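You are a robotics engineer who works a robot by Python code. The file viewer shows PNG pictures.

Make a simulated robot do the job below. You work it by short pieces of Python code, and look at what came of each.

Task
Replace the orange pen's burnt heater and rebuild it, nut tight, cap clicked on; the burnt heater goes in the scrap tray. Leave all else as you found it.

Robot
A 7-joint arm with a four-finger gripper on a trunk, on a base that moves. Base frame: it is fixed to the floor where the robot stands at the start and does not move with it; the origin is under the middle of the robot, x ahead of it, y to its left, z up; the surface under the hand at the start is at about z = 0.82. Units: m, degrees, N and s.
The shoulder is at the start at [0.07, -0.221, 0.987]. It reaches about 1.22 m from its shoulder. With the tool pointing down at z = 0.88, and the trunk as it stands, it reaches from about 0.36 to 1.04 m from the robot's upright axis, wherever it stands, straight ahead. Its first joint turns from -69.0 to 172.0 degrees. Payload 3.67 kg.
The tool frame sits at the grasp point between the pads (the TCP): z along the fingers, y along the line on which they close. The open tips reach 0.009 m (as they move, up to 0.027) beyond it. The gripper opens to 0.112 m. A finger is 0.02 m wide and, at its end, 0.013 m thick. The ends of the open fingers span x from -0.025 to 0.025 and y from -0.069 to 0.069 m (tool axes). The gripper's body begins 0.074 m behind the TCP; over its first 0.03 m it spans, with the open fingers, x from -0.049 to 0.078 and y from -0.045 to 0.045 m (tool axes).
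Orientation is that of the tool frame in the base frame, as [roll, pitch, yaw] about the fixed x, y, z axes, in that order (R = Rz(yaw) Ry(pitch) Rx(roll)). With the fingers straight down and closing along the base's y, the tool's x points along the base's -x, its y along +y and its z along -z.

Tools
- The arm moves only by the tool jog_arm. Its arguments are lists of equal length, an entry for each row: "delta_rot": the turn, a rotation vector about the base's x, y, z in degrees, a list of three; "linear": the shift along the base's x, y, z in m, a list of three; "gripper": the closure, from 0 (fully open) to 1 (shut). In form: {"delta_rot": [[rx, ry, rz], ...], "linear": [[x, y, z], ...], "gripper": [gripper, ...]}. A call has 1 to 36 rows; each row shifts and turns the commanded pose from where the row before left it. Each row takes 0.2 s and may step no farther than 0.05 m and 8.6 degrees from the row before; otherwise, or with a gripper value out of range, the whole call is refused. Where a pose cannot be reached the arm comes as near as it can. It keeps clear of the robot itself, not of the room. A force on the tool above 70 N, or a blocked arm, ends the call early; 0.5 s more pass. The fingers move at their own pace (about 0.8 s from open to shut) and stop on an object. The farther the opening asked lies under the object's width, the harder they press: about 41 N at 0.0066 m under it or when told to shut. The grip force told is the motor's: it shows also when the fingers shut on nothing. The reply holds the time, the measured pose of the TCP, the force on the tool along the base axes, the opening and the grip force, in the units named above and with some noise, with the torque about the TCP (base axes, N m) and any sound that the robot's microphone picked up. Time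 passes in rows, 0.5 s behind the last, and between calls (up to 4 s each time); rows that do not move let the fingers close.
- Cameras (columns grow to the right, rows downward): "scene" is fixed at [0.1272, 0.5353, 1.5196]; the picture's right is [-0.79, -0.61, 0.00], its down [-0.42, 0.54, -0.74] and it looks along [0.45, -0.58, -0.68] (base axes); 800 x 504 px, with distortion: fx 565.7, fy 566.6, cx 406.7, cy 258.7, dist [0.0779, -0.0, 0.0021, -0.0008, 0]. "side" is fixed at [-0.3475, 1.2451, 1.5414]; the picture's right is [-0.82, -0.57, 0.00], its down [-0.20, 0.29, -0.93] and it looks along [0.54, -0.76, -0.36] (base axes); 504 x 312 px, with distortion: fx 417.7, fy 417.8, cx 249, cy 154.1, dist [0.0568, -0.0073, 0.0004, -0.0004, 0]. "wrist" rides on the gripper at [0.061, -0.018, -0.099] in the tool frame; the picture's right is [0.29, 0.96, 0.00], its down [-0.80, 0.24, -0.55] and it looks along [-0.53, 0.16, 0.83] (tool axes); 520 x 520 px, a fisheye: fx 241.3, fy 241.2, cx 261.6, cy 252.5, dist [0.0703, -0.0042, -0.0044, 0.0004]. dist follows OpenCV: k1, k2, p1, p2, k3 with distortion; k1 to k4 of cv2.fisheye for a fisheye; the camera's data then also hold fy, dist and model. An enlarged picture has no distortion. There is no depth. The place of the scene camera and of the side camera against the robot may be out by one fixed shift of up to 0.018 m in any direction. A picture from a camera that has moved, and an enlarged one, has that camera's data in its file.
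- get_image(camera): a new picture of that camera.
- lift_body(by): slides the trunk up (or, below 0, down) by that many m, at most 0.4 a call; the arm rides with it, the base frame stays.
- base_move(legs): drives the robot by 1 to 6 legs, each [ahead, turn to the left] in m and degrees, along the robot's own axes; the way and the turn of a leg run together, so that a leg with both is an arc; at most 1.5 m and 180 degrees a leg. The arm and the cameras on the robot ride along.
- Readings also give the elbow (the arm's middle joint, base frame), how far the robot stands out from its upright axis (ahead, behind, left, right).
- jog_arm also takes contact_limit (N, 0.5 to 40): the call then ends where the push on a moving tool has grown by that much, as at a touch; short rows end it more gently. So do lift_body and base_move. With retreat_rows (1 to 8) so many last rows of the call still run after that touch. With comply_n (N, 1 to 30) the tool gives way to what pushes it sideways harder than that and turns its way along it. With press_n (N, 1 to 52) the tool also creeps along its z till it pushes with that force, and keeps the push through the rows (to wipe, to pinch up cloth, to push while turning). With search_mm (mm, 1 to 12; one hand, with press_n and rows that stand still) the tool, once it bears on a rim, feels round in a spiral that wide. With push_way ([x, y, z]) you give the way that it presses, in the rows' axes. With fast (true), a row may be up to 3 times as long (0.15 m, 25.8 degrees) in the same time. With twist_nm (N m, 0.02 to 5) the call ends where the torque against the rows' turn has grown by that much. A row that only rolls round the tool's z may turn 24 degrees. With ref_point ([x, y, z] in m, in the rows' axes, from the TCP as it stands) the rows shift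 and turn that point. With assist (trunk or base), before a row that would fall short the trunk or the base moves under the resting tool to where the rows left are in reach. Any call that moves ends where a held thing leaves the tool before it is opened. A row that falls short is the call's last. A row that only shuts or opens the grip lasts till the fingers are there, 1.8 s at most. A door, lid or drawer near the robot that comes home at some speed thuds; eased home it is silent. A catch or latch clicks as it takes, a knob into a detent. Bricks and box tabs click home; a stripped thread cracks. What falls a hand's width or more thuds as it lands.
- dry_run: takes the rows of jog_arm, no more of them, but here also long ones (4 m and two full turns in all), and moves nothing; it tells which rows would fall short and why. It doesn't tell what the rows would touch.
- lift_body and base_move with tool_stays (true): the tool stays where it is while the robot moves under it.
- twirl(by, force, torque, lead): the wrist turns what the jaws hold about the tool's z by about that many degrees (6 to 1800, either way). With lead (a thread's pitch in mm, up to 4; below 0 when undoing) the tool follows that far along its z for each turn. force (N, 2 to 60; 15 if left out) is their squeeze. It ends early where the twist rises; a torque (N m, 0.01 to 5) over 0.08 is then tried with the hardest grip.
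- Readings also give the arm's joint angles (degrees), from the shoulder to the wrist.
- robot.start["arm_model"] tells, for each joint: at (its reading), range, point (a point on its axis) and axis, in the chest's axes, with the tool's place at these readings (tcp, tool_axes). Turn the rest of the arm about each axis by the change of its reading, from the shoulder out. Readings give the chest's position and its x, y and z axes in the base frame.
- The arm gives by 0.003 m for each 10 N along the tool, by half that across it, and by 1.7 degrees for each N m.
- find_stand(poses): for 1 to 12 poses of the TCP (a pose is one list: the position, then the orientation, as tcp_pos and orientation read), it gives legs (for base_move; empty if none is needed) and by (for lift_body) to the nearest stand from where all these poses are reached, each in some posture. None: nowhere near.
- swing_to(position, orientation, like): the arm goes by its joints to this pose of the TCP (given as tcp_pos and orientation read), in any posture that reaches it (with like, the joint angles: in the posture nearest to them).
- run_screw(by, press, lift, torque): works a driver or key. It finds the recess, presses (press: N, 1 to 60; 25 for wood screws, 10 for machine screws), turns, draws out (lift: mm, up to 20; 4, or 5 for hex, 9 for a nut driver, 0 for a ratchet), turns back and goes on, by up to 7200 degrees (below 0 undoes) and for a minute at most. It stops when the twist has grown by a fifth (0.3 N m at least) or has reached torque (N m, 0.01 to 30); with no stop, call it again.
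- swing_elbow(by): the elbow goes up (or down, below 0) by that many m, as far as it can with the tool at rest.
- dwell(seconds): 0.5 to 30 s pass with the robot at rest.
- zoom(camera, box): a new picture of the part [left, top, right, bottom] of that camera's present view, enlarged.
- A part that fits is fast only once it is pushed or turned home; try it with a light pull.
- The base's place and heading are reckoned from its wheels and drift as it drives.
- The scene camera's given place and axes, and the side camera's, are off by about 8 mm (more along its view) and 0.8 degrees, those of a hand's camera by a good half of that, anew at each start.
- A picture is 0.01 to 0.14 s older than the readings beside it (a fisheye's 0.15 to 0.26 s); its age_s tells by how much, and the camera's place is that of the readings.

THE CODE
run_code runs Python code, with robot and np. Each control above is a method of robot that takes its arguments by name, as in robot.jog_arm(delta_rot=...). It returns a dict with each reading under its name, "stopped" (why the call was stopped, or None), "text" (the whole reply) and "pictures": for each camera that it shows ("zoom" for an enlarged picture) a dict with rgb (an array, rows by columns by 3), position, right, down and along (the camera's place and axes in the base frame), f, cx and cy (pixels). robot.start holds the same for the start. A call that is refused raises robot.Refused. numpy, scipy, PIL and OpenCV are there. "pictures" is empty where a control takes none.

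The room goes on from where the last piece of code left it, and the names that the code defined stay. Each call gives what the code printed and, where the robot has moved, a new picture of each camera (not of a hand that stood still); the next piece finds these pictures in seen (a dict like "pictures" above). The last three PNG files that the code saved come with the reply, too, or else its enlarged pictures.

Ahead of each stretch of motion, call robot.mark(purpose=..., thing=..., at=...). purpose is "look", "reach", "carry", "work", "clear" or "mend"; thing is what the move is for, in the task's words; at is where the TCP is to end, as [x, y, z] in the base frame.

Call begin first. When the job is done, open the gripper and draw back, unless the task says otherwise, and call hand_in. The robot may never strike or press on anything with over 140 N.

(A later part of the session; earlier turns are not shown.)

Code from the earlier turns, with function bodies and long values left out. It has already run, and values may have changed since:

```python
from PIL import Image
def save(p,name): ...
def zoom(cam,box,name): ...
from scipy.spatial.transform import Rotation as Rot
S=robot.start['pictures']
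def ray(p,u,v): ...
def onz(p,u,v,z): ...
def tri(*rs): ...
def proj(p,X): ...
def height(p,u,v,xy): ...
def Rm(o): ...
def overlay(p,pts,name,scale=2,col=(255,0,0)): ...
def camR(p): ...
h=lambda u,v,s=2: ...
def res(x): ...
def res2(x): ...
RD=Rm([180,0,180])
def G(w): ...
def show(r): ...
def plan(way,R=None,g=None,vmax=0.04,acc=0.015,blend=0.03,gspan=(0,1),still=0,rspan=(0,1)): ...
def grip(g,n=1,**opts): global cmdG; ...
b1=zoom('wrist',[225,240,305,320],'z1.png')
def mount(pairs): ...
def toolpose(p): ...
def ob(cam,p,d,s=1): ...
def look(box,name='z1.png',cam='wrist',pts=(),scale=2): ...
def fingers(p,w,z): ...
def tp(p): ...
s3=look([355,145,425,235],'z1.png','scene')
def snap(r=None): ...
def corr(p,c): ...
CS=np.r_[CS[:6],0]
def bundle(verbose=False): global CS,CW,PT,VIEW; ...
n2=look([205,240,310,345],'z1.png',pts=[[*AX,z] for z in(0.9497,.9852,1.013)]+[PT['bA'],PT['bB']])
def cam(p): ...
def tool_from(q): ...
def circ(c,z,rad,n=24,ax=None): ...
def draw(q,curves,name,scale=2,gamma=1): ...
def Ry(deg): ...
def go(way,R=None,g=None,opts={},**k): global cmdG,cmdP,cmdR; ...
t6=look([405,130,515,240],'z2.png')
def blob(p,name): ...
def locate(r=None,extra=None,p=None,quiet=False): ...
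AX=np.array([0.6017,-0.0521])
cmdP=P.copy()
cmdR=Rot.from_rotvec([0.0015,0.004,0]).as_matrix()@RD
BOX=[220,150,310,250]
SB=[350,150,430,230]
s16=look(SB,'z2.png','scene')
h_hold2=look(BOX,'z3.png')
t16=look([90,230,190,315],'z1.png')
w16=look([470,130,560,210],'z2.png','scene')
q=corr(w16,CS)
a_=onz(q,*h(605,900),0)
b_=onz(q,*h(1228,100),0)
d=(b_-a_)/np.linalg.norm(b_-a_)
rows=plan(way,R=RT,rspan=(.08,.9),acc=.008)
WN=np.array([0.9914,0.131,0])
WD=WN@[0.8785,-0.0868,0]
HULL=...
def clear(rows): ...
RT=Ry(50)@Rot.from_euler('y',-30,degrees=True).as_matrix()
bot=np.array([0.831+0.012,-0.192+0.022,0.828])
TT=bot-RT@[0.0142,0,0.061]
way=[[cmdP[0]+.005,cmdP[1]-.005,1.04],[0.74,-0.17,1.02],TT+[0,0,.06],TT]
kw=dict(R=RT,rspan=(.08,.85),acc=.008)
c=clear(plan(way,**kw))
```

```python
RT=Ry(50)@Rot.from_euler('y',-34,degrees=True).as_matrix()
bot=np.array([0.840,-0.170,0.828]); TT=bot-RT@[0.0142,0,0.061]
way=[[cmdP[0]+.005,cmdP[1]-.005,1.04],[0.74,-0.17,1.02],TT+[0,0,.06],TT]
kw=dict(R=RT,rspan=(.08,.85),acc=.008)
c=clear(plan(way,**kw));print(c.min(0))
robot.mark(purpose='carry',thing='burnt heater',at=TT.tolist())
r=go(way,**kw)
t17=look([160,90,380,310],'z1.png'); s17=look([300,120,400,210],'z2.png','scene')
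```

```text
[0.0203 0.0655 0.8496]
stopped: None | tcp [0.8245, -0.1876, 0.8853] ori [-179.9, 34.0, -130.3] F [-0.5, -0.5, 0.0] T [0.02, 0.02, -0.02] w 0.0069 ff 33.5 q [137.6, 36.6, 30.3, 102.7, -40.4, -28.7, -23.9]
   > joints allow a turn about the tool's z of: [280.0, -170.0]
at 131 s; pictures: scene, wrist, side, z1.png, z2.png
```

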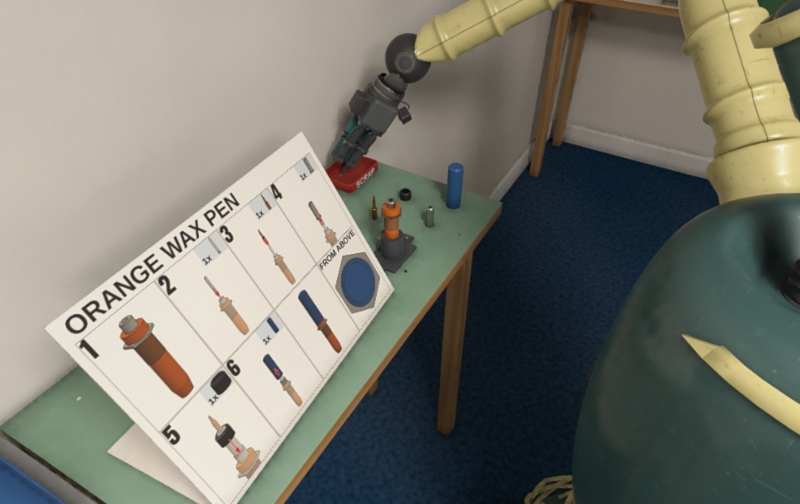

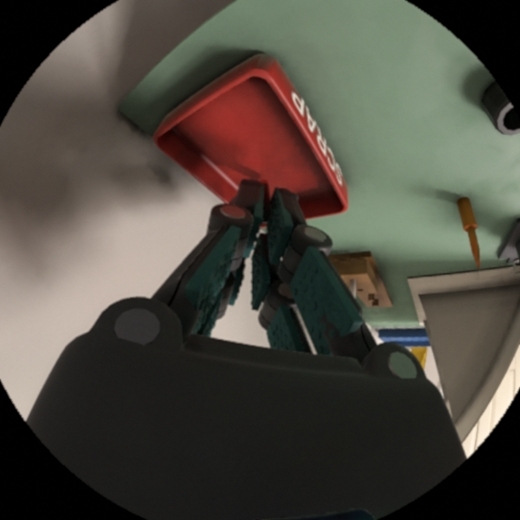

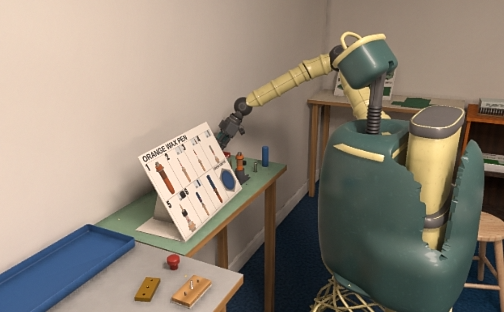

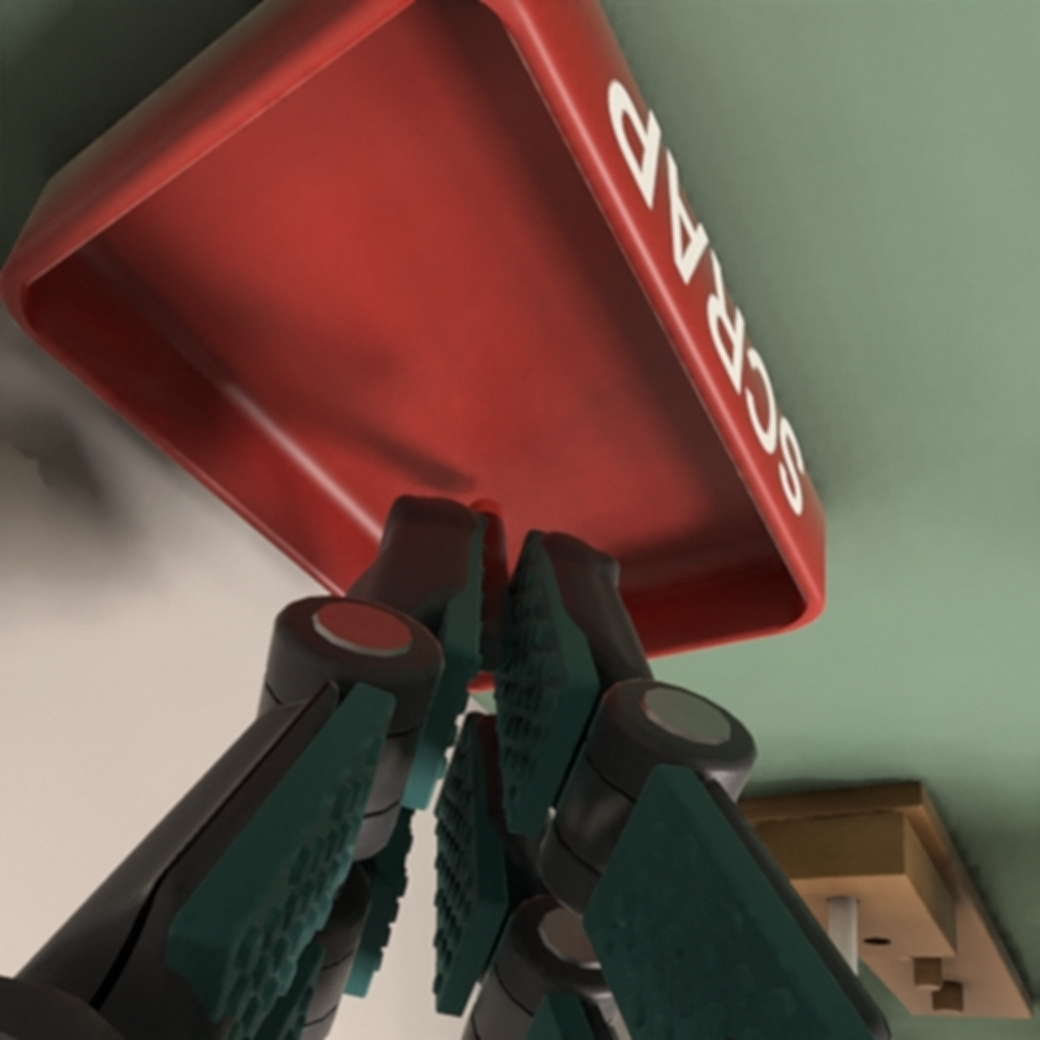

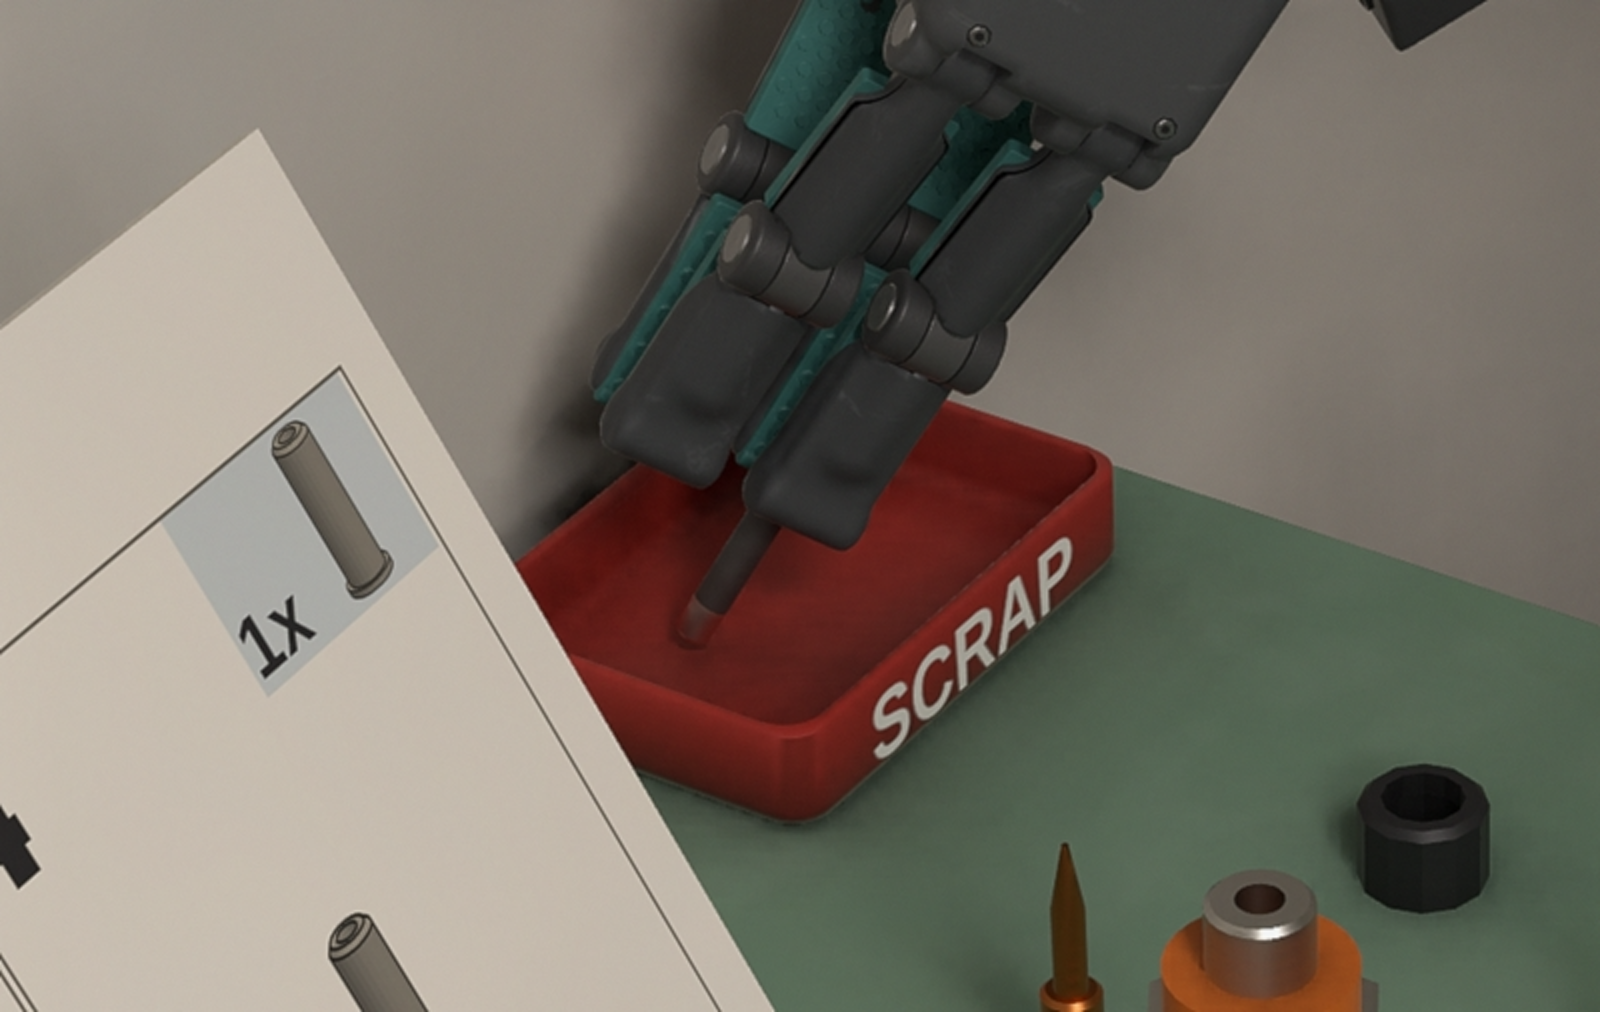

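```python
robot.mark(purpose='clear',thing='burnt heater',at=TT.tolist())
r=grip([G(0.014),G(0.025)])
s18=look([300,120,400,210],'z2.png','scene')
b18=look([315,235,405,325],'z1.png',pts=list(PT.values()))
print('hole',tri(ray(cam(t17),*h(843,902)),ray(cam(b1),*h(286,474)),ray(cam(n2),*h(407,819))))
print('bA',tri(ray(cam(t17),*h(906,874)),ray(cam(b1),*h(168,344)),ray(cam(n2),*h(297,712))))
```

```text
stopped: None | tcp [0.8248, -0.1872, 0.885] ori [179.9, 34.1, -130.3] F [-0.6, 0.4, 0.7] T [-0.01, 0.0, 0.0] w 0.0247 ff 0.1 q [137.5, 36.6, 30.4, 102.6, -40.3, -28.7, -23.9]
   > mean force: [0.21, -0.28, 0.01]
   > joints allow a turn about the tool's z of: [280.0, -170.0]
hole (array([ 0.7985, -0.0134,  0.8439]), [0.0001, 0.0001, 0.0001])
bA (array([ 0.7813, -0.0338,  0.8435]), [0.0005, 0.0003, 0.0003])
at 132 s; pictures: scene, wrist, side, z2.png, z1.png
```

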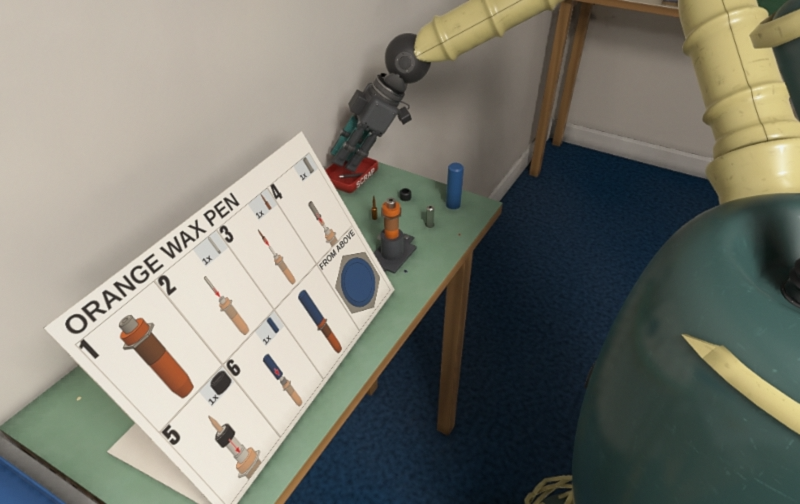

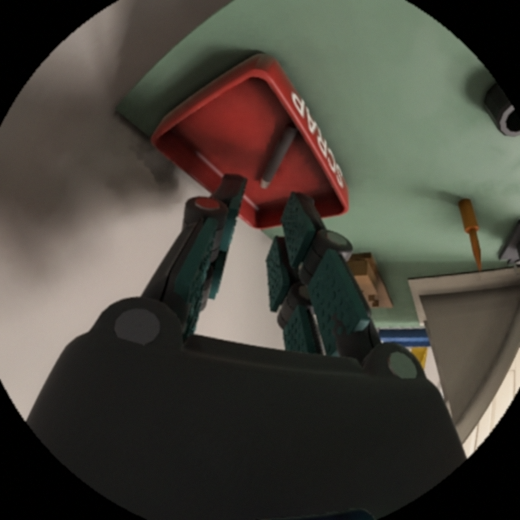

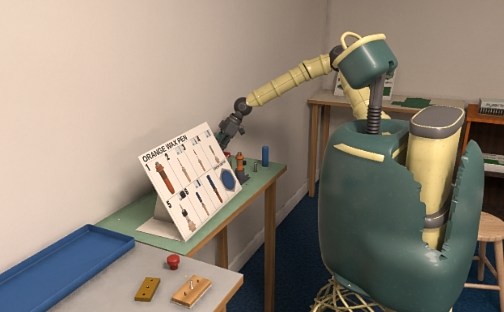

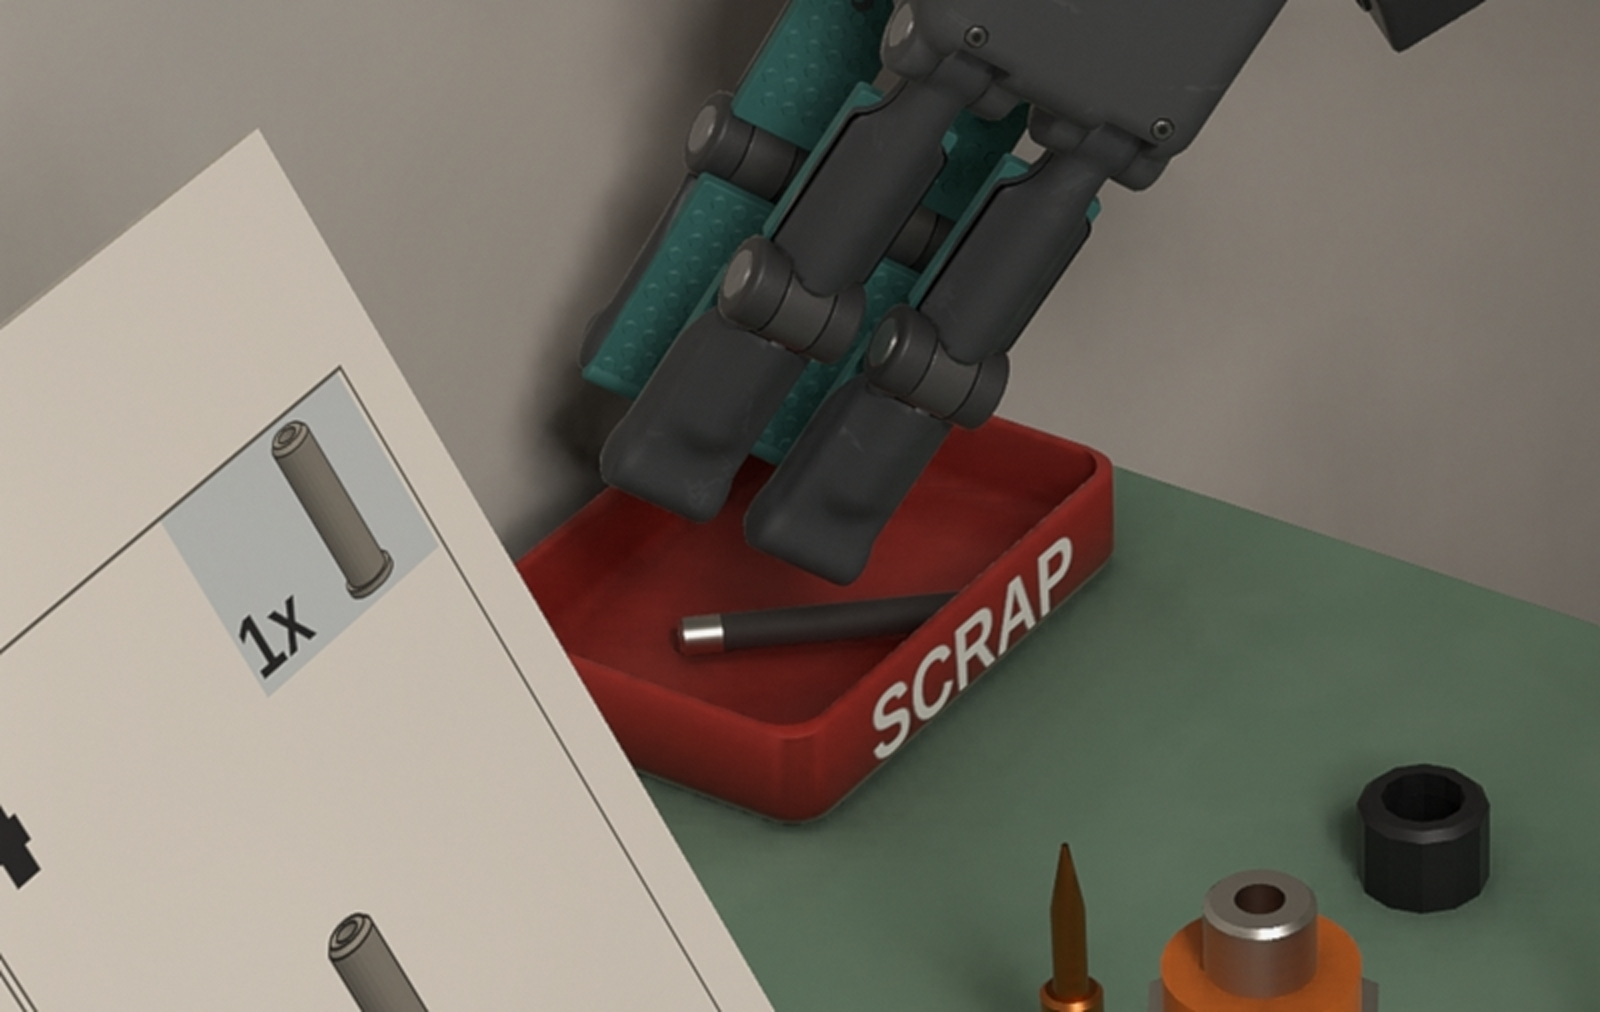

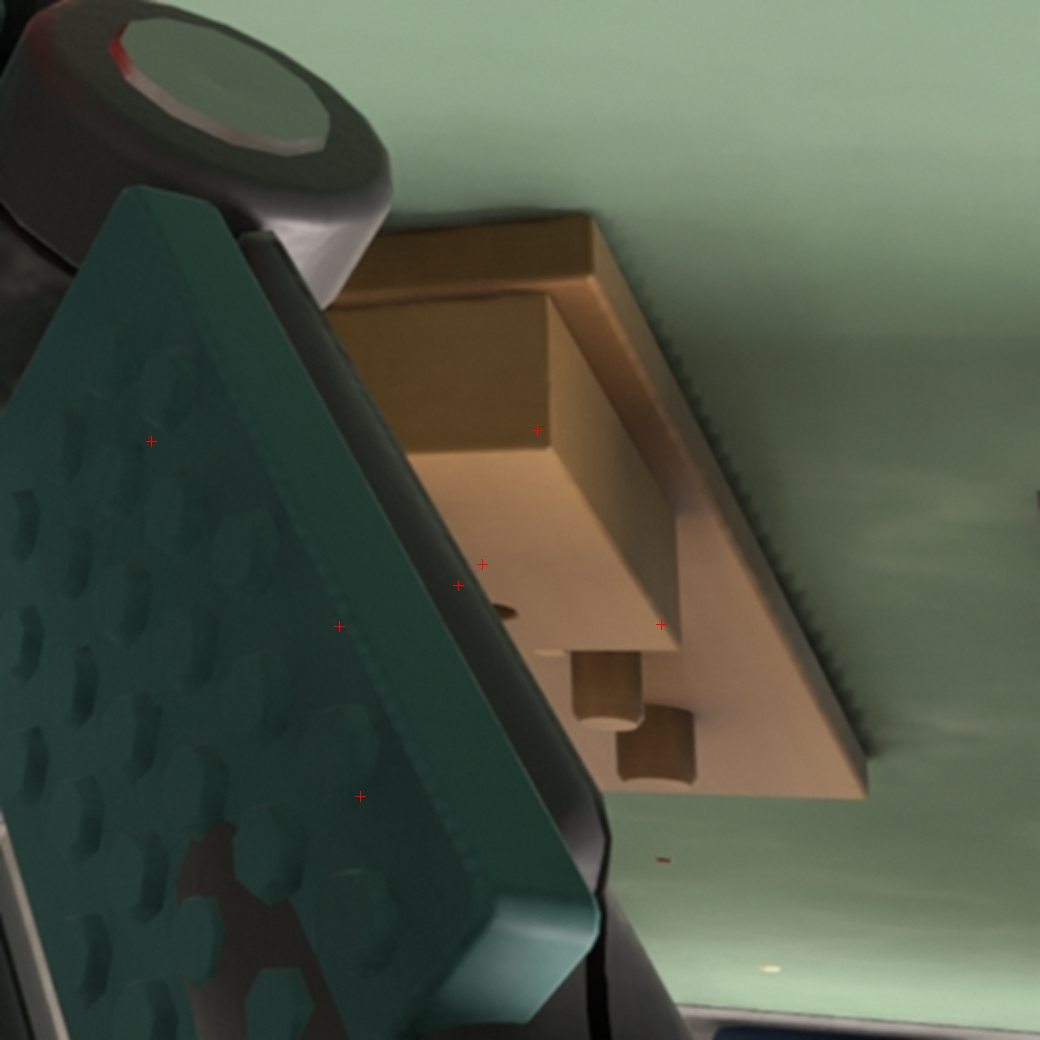

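```python
NH=np.array([0.7985,-0.0134]); RN=Ry(97)
NG=np.r_[NH,0.8855]-RN@[0.0145,0,0]
way=[[0.808,-0.18,0.96],[NG[0]-.005,-0.06,0.96],[NG[0],NG[1],0.955],NG]
kw=dict(R=RN,rspan=(.05,.72),acc=.008,g=G(0.022),gspan=(.4,.45),blend=.025)
rows=plan(way,**kw);c=clear(rows);print(c.T,robot.dry_run(**rows)['text'])
if c[:,0].min()>.015:
    robot.mark(purpose='reach',thing='new heater',at=NG.tolist())
    r=go(way,**kw)
    p=snap(r)
    n19=look(BOX,'z1.png',pts=[[*NH,.8439],[*NH,.8795]])
```

```text
[[0.0209 0.0227 0.0261 0.0313 0.0378 0.0415 0.0398 0.0377 0.0358 0.0319 0.0248 0.0226 0.0226 0.0226 0.0226 0.0226]
 [0.2623 0.259  0.2504 0.2391 0.222  0.1942 0.1678 0.1422 0.112  0.0856 0.0689 0.0642 0.0688 0.0752 0.08   0.0817]
 [0.8523 0.8605 0.8741 0.8932 0.9164 0.9241 0.9254 0.9271 0.9289 0.9299 0.9257 0.9037 0.8839 0.8698 0.8613 0.8585]] every row is in reach
stopped: None | tcp [0.7964, 0.0011, 0.8847] ori [-179.9, 0.2, -83.2] F [-0.1, -1.7, 1.3] T [-0.02, 0.0, 0.01] w 0.0221 ff 0.1 q [130.3, 12.2, 42.9, 88.4, -43.8, -63.2, -49.4]
   > joints allow a turn about the tool's z of: [170.0, -130.0]
tool [0.7967 0.0014 0.8861] [ 0.1174 -0.2807 96.9533]
at 136 s; pictures: scene, wrist, side, z1.png
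```

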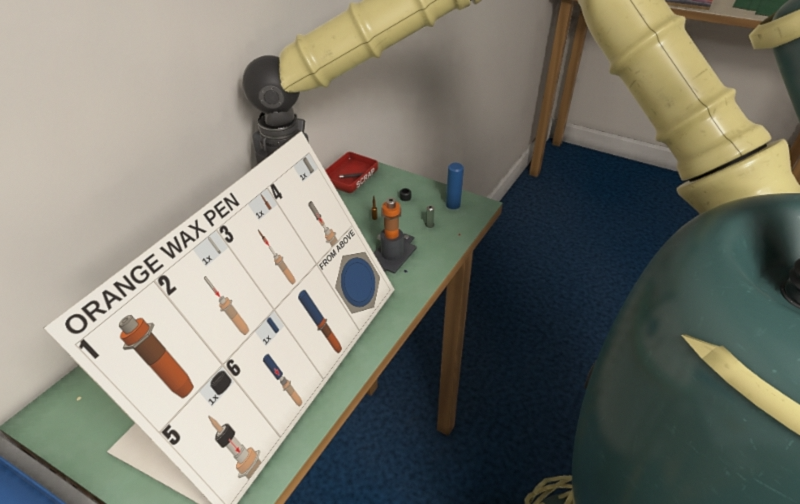

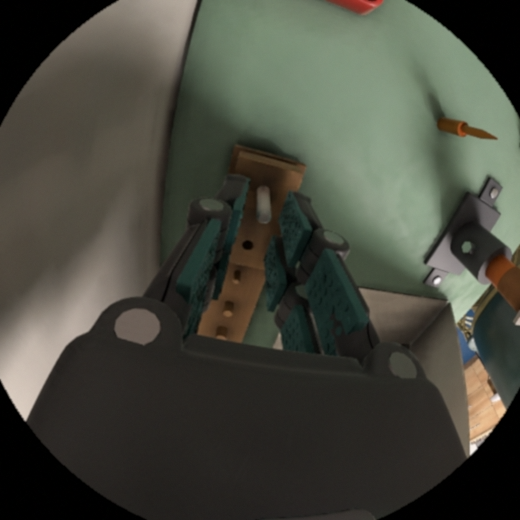

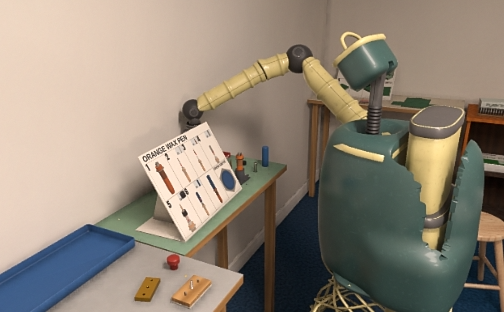

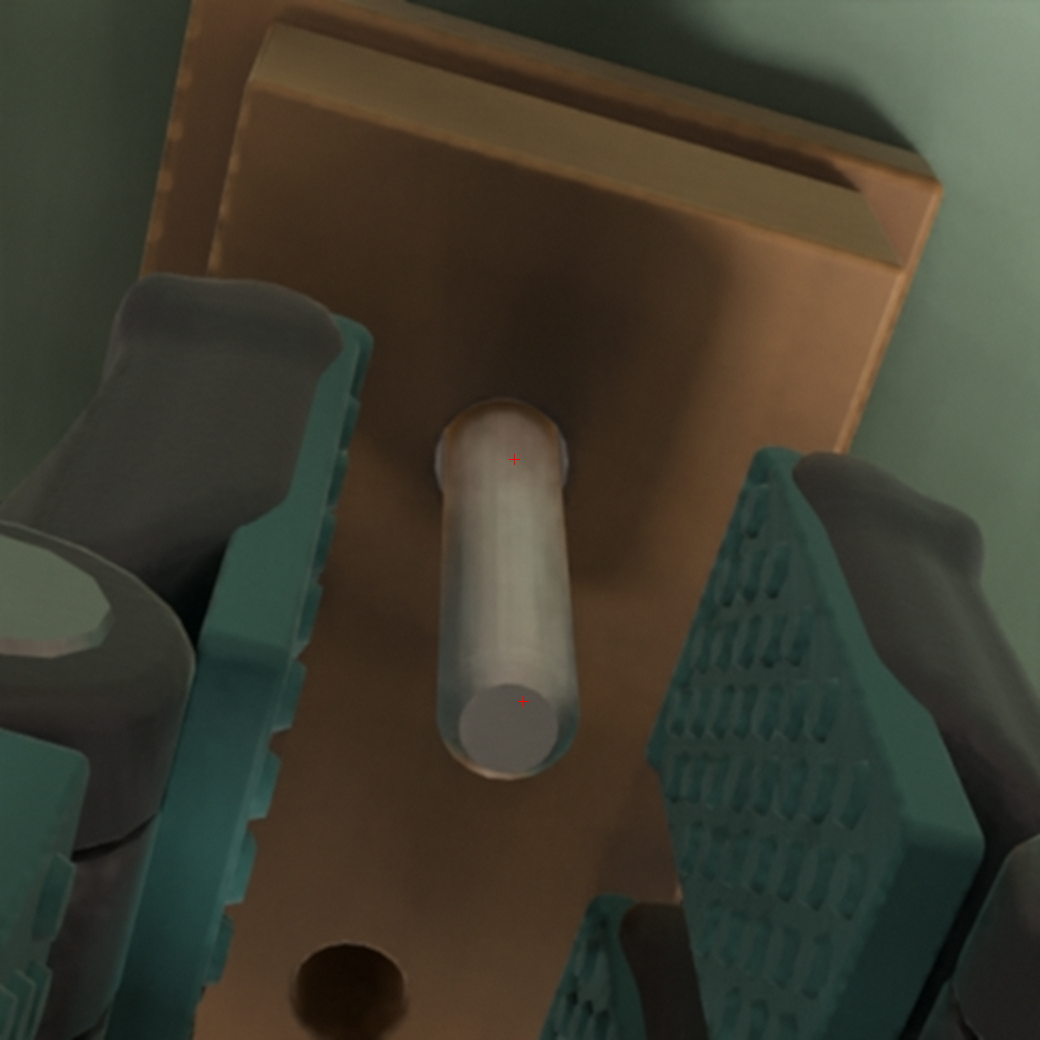

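```python
robot.mark(purpose='reach',thing='new heater',at=NG.tolist())
r=grip([G(0.012),G(0.0078),G(0.0035)])
nh_hold=look(BOX,'z1.png')
robot.mark(purpose='carry',thing='new heater',at=(NG+[0,0,.03]).tolist())
r=go([cmdP+[0,0,0.030]],vmax=0.005,acc=0.003,opts=dict(contact_limit=8))
nh_hold2=look(BOX,'z2.png')
```

```text
stopped: None | tcp [0.7968, 0.0007, 0.8847] ori [180.0, 0.3, -83.2] F [0.0, -0.4, 0.0] T [0.0, -0.03, 0.01] w 0.0072 ff 12.8 q [130.2, 12.3, 42.9, 88.3, -43.7, -63.3, -49.4]
   > mean force: [-0.11, 0.08, 0.22]
   > joints allow a turn about the tool's z of: [170.0, -130.0]
stopped: None | tcp [0.7963, 0.0008, 0.9147] ori [180.0, 0.3, -83.2] F [0.1, 0.0, 0.2] T [-0.02, 0.01, 0.0] w 0.0072 ff 38.9 q [131.9, 12.4, 43.5, 87.4, -42.4, -65.5, -50.3]
   > joints allow a turn about the tool's z of: [170.0, -130.0]
at 139 s; pictures: scene, wrist, side, z1.png, z2.png
```

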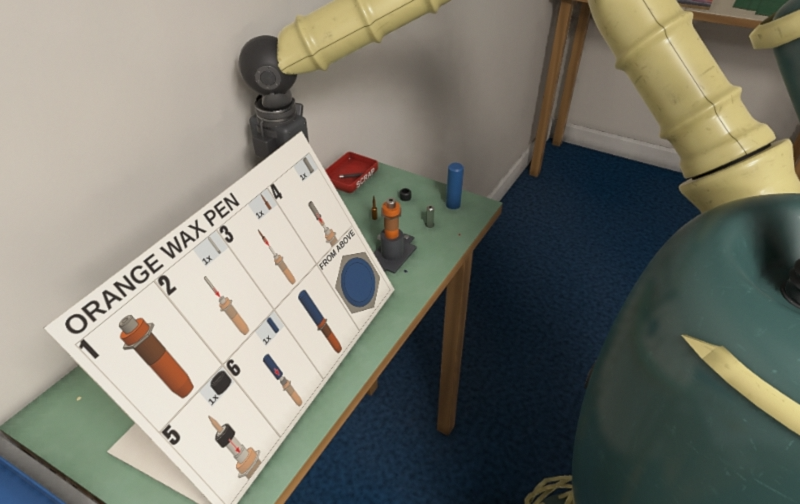

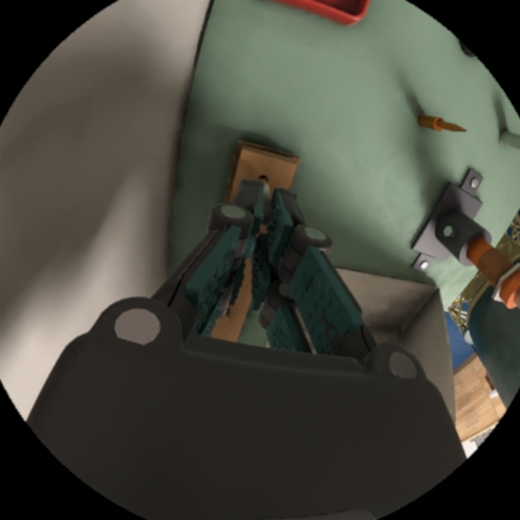

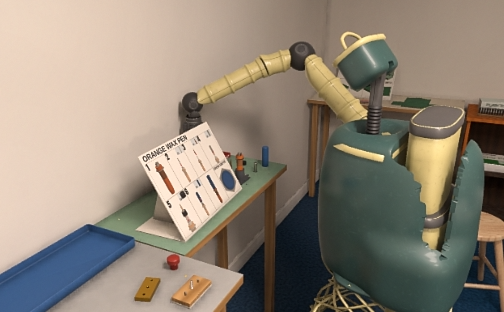

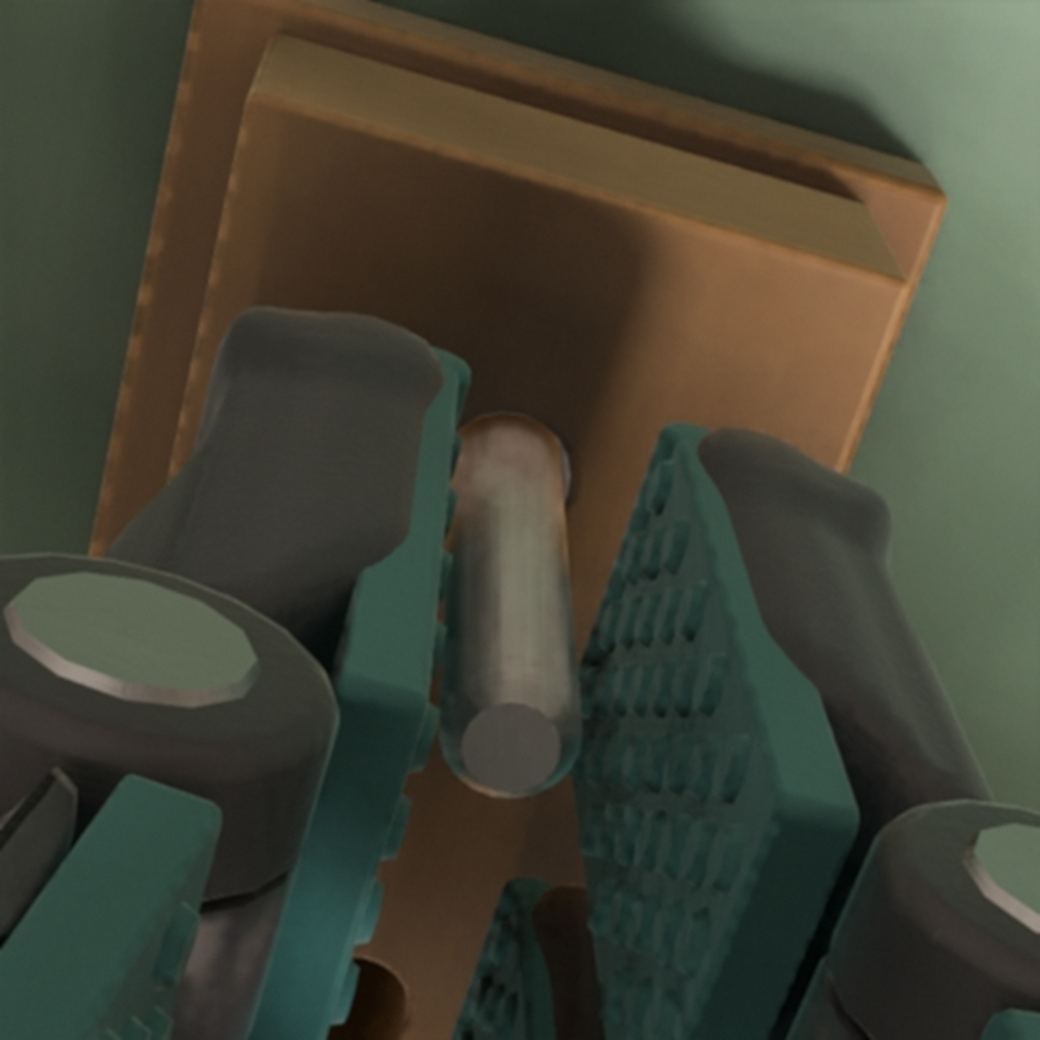

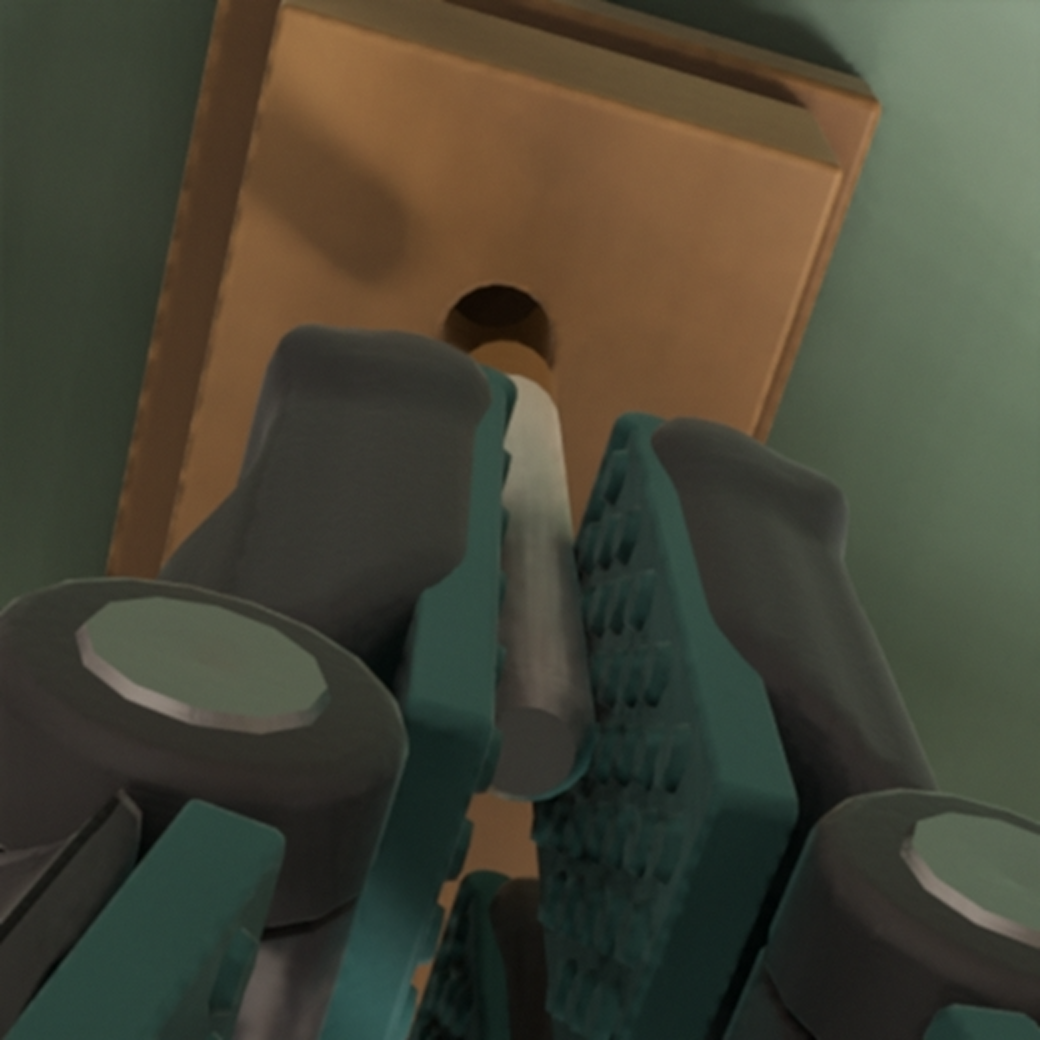

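```python
HO=np.array([0.6160,-0.0521,1.010])
way=[[cmdP[0],cmdP[1],0.945],[0.765,-0.085,1.01],[0.68,-0.095,1.045],[HO[0],HO[1],1.045],HO]
kw=dict(R=RD,rspan=(.15,.88),acc=.008,blend=.03)
rows=plan(way,**kw);c=clear(rows);print(c.T,robot.dry_run(**rows)['text'])
if c[:,0].min()>.015 and c[:,1].min()>.05:
    robot.mark(purpose='carry',thing='new heater',at=HO.tolist())
    r=go(way,**kw)
    P,R=locate(r)
    s20=look(SB,'z2.png','scene')
    n20=look(BOX,'z3.png')
```

```text
[[0.0226 0.0226 0.0227 0.0251 0.0318 0.0369 0.0418 0.0479 0.0588 0.0758 0.0956 0.1137 0.133  0.1528 0.1716 0.1882 0.1998 0.2038 0.2038 0.2038 0.2038]
 [0.0666 0.0652 0.064  0.0648 0.0695 0.0782 0.0856 0.0886 0.0914 0.0904 0.0866 0.0854 0.085  0.082  0.0763 0.0716 0.0687 0.0661 0.0658 0.0664 0.0667]
 [0.8906 0.8967 0.907  0.9203 0.932  0.9439 0.9559 0.9678 0.9797 0.9901 0.9982 1.006  1.0129 1.017  1.018  1.018  1.0145 1.0016 0.9912 0.9851 0.983 ]] every row is in reach
stopped: None | tcp [0.6151, -0.0511, 1.0086] ori [-179.9, 0.1, -179.9] F [0.0, 0.1, -0.9] T [-0.03, 0.01, 0.0] w 0.0072 ff 38.9 q [162.6, 6.3, 25.5, 111.9, -15.9, -55.7, 32.1]
   > joints allow a turn about the tool's z of: [80.0, -250.0]
LOC [ 0.616  -0.0517  1.0093] zaxis [ 0.0019 -0.0015 -1.    ] cmd [ 0.616  -0.0521  1.01  ] dia {'sL': np.float64(10.6), 'sR': np.float64(10.0), 'speck': np.float64(7.9), 'red': np.float64(7.3)} res [-0.9  0.1 -0.3  1.7  1.3 -0.7  0.4 -0.3]
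at 144 s; pictures: scene, wrist, side, z2.png, z3.png
```

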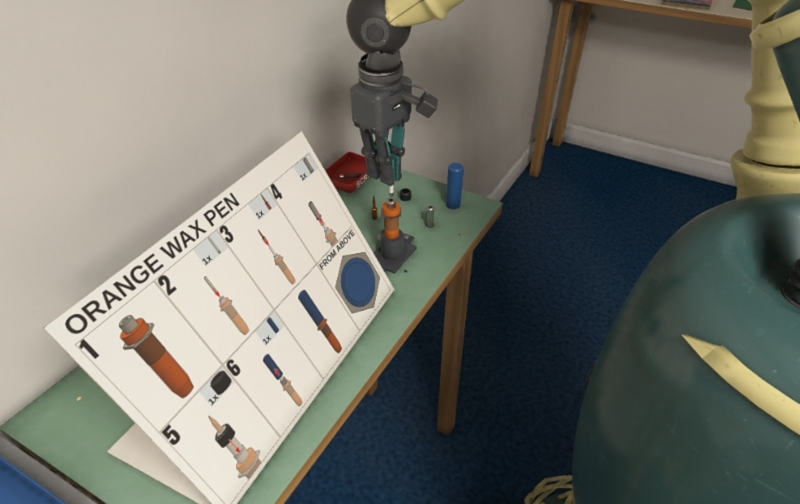

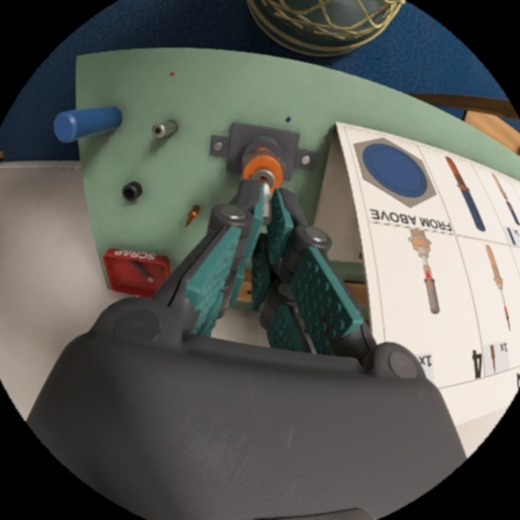

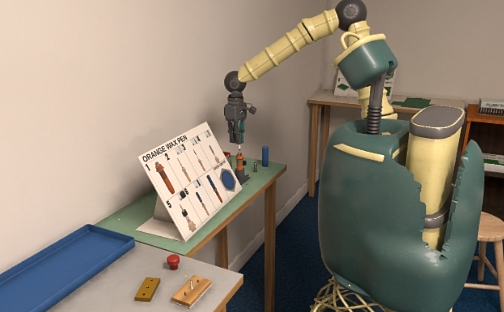

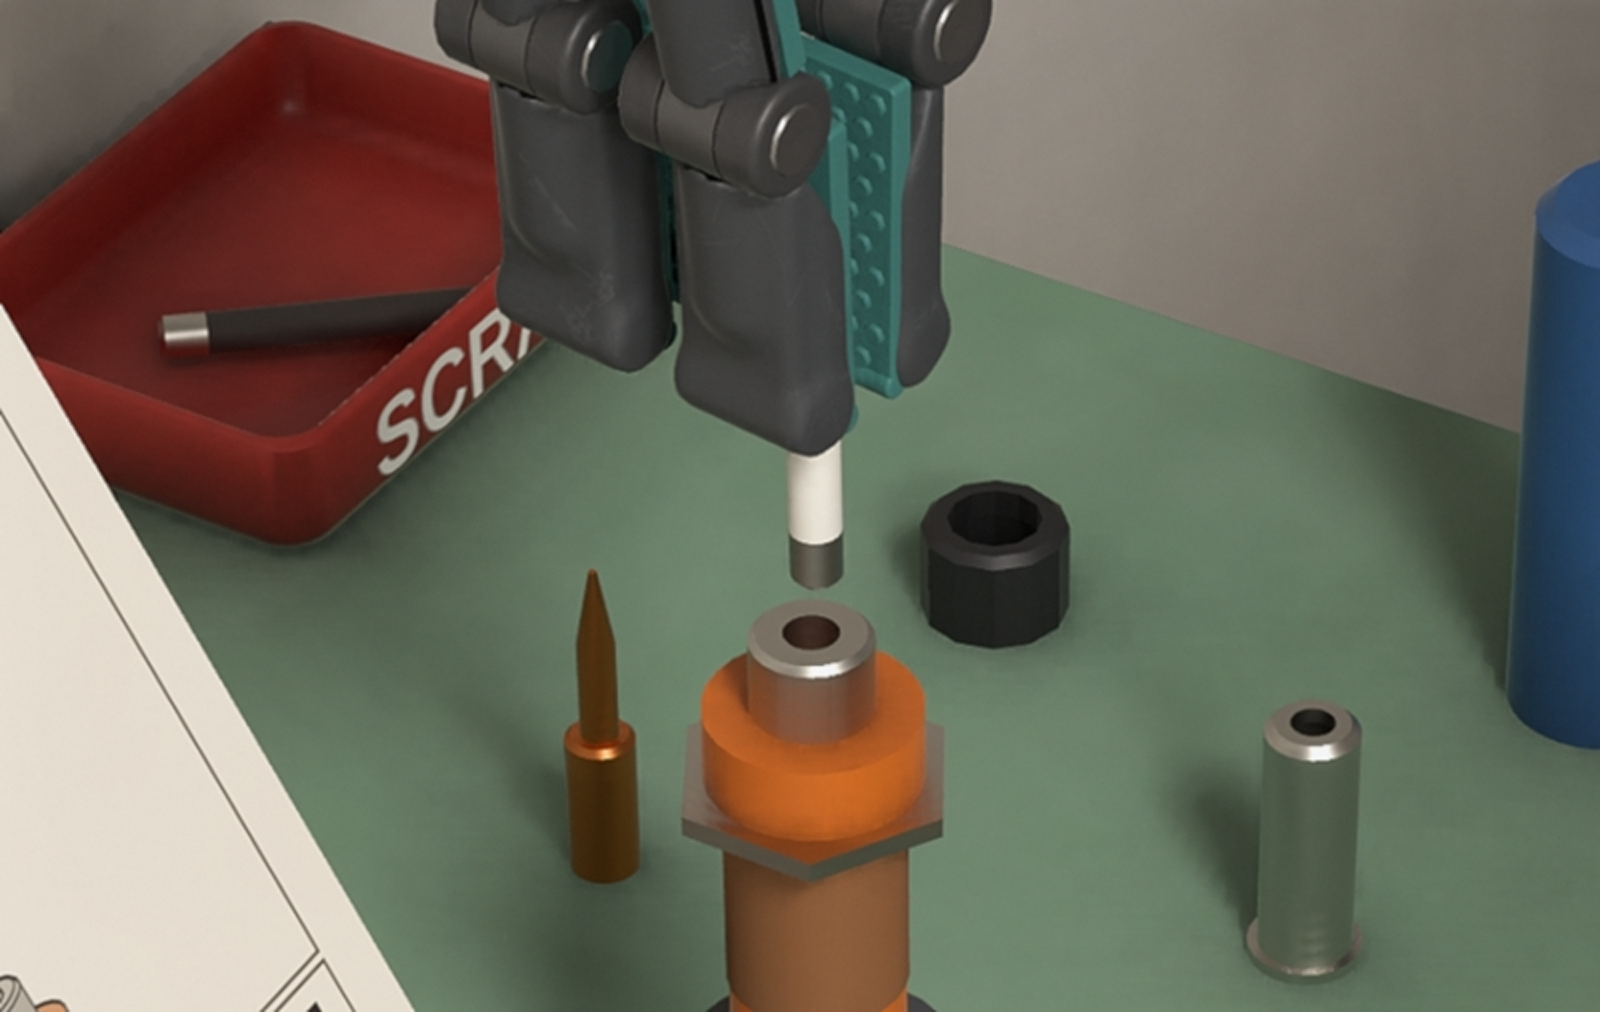

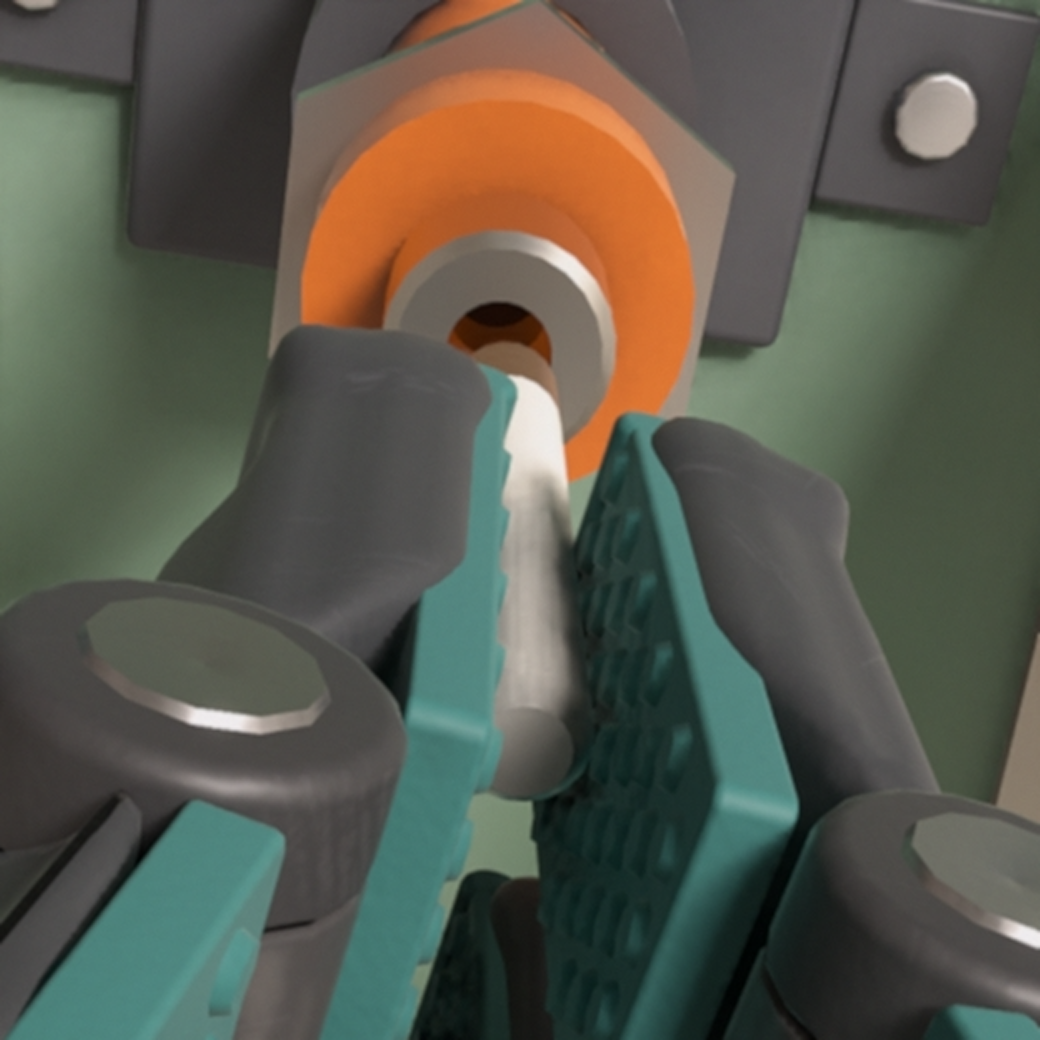

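```python
def t2(ps,uvs,pw,uvw): return tri(ray(corr(ps,CS),*h(*uvs)),ray(cam(pw),*h(*uvw)))
H,e=t2(s20,(811,633),n20,(500,350));print('hole',H,e)
B,e=t2(s20,(817,569),n20,(508,388));print('end',B,e,(B-H)*1000)
T=onz(cam(n20),*h(525,750),B[2]+.054);print('top',T,(T-B)*1000)
H0,e=t2(s16,(811,633),h_hold2,(505,346));B0,e=t2(s16,(813,563),h_hold2,(513,380));T0=onz(cam(h_hold2),*h(512,724),B0[2]+.054);print('old',H0,(B0-H0)*1000,(T0-B0)*1000)
def crop(name,box,s): 
    im=Image.open(name).crop(box); im.resize((im.width*s,im.height*s),Image.BICUBIC).save(name)
cur=[circ(H,H[2],.0037),circ(B,B[2],.0035),circ(T,T[2],.0024)]
draw(cam(n20),cur,'z1.png');crop('z1.png',(380,260,660,820),2)
draw(corr(s20,CS),cur,'z2.png');crop('z2.png',(700,430,920,700),4)
```

```text
hole [ 0.602  -0.052   0.9429] [0.0003, 0.0003]
end [ 0.6009 -0.0519  0.9539] [0.0001, 0.0001] [-1.0401  0.1161 11.0054]
top [ 0.6013 -0.0515  1.0079] [ 0.3601  0.3238 54.    ]
old [ 0.602  -0.0518  0.943 ] [-1.0033  0.1744 11.778 ] [ 0.0855 -0.8887 54.    ]
at 144 s; pictures: z1.png, z2.png
```

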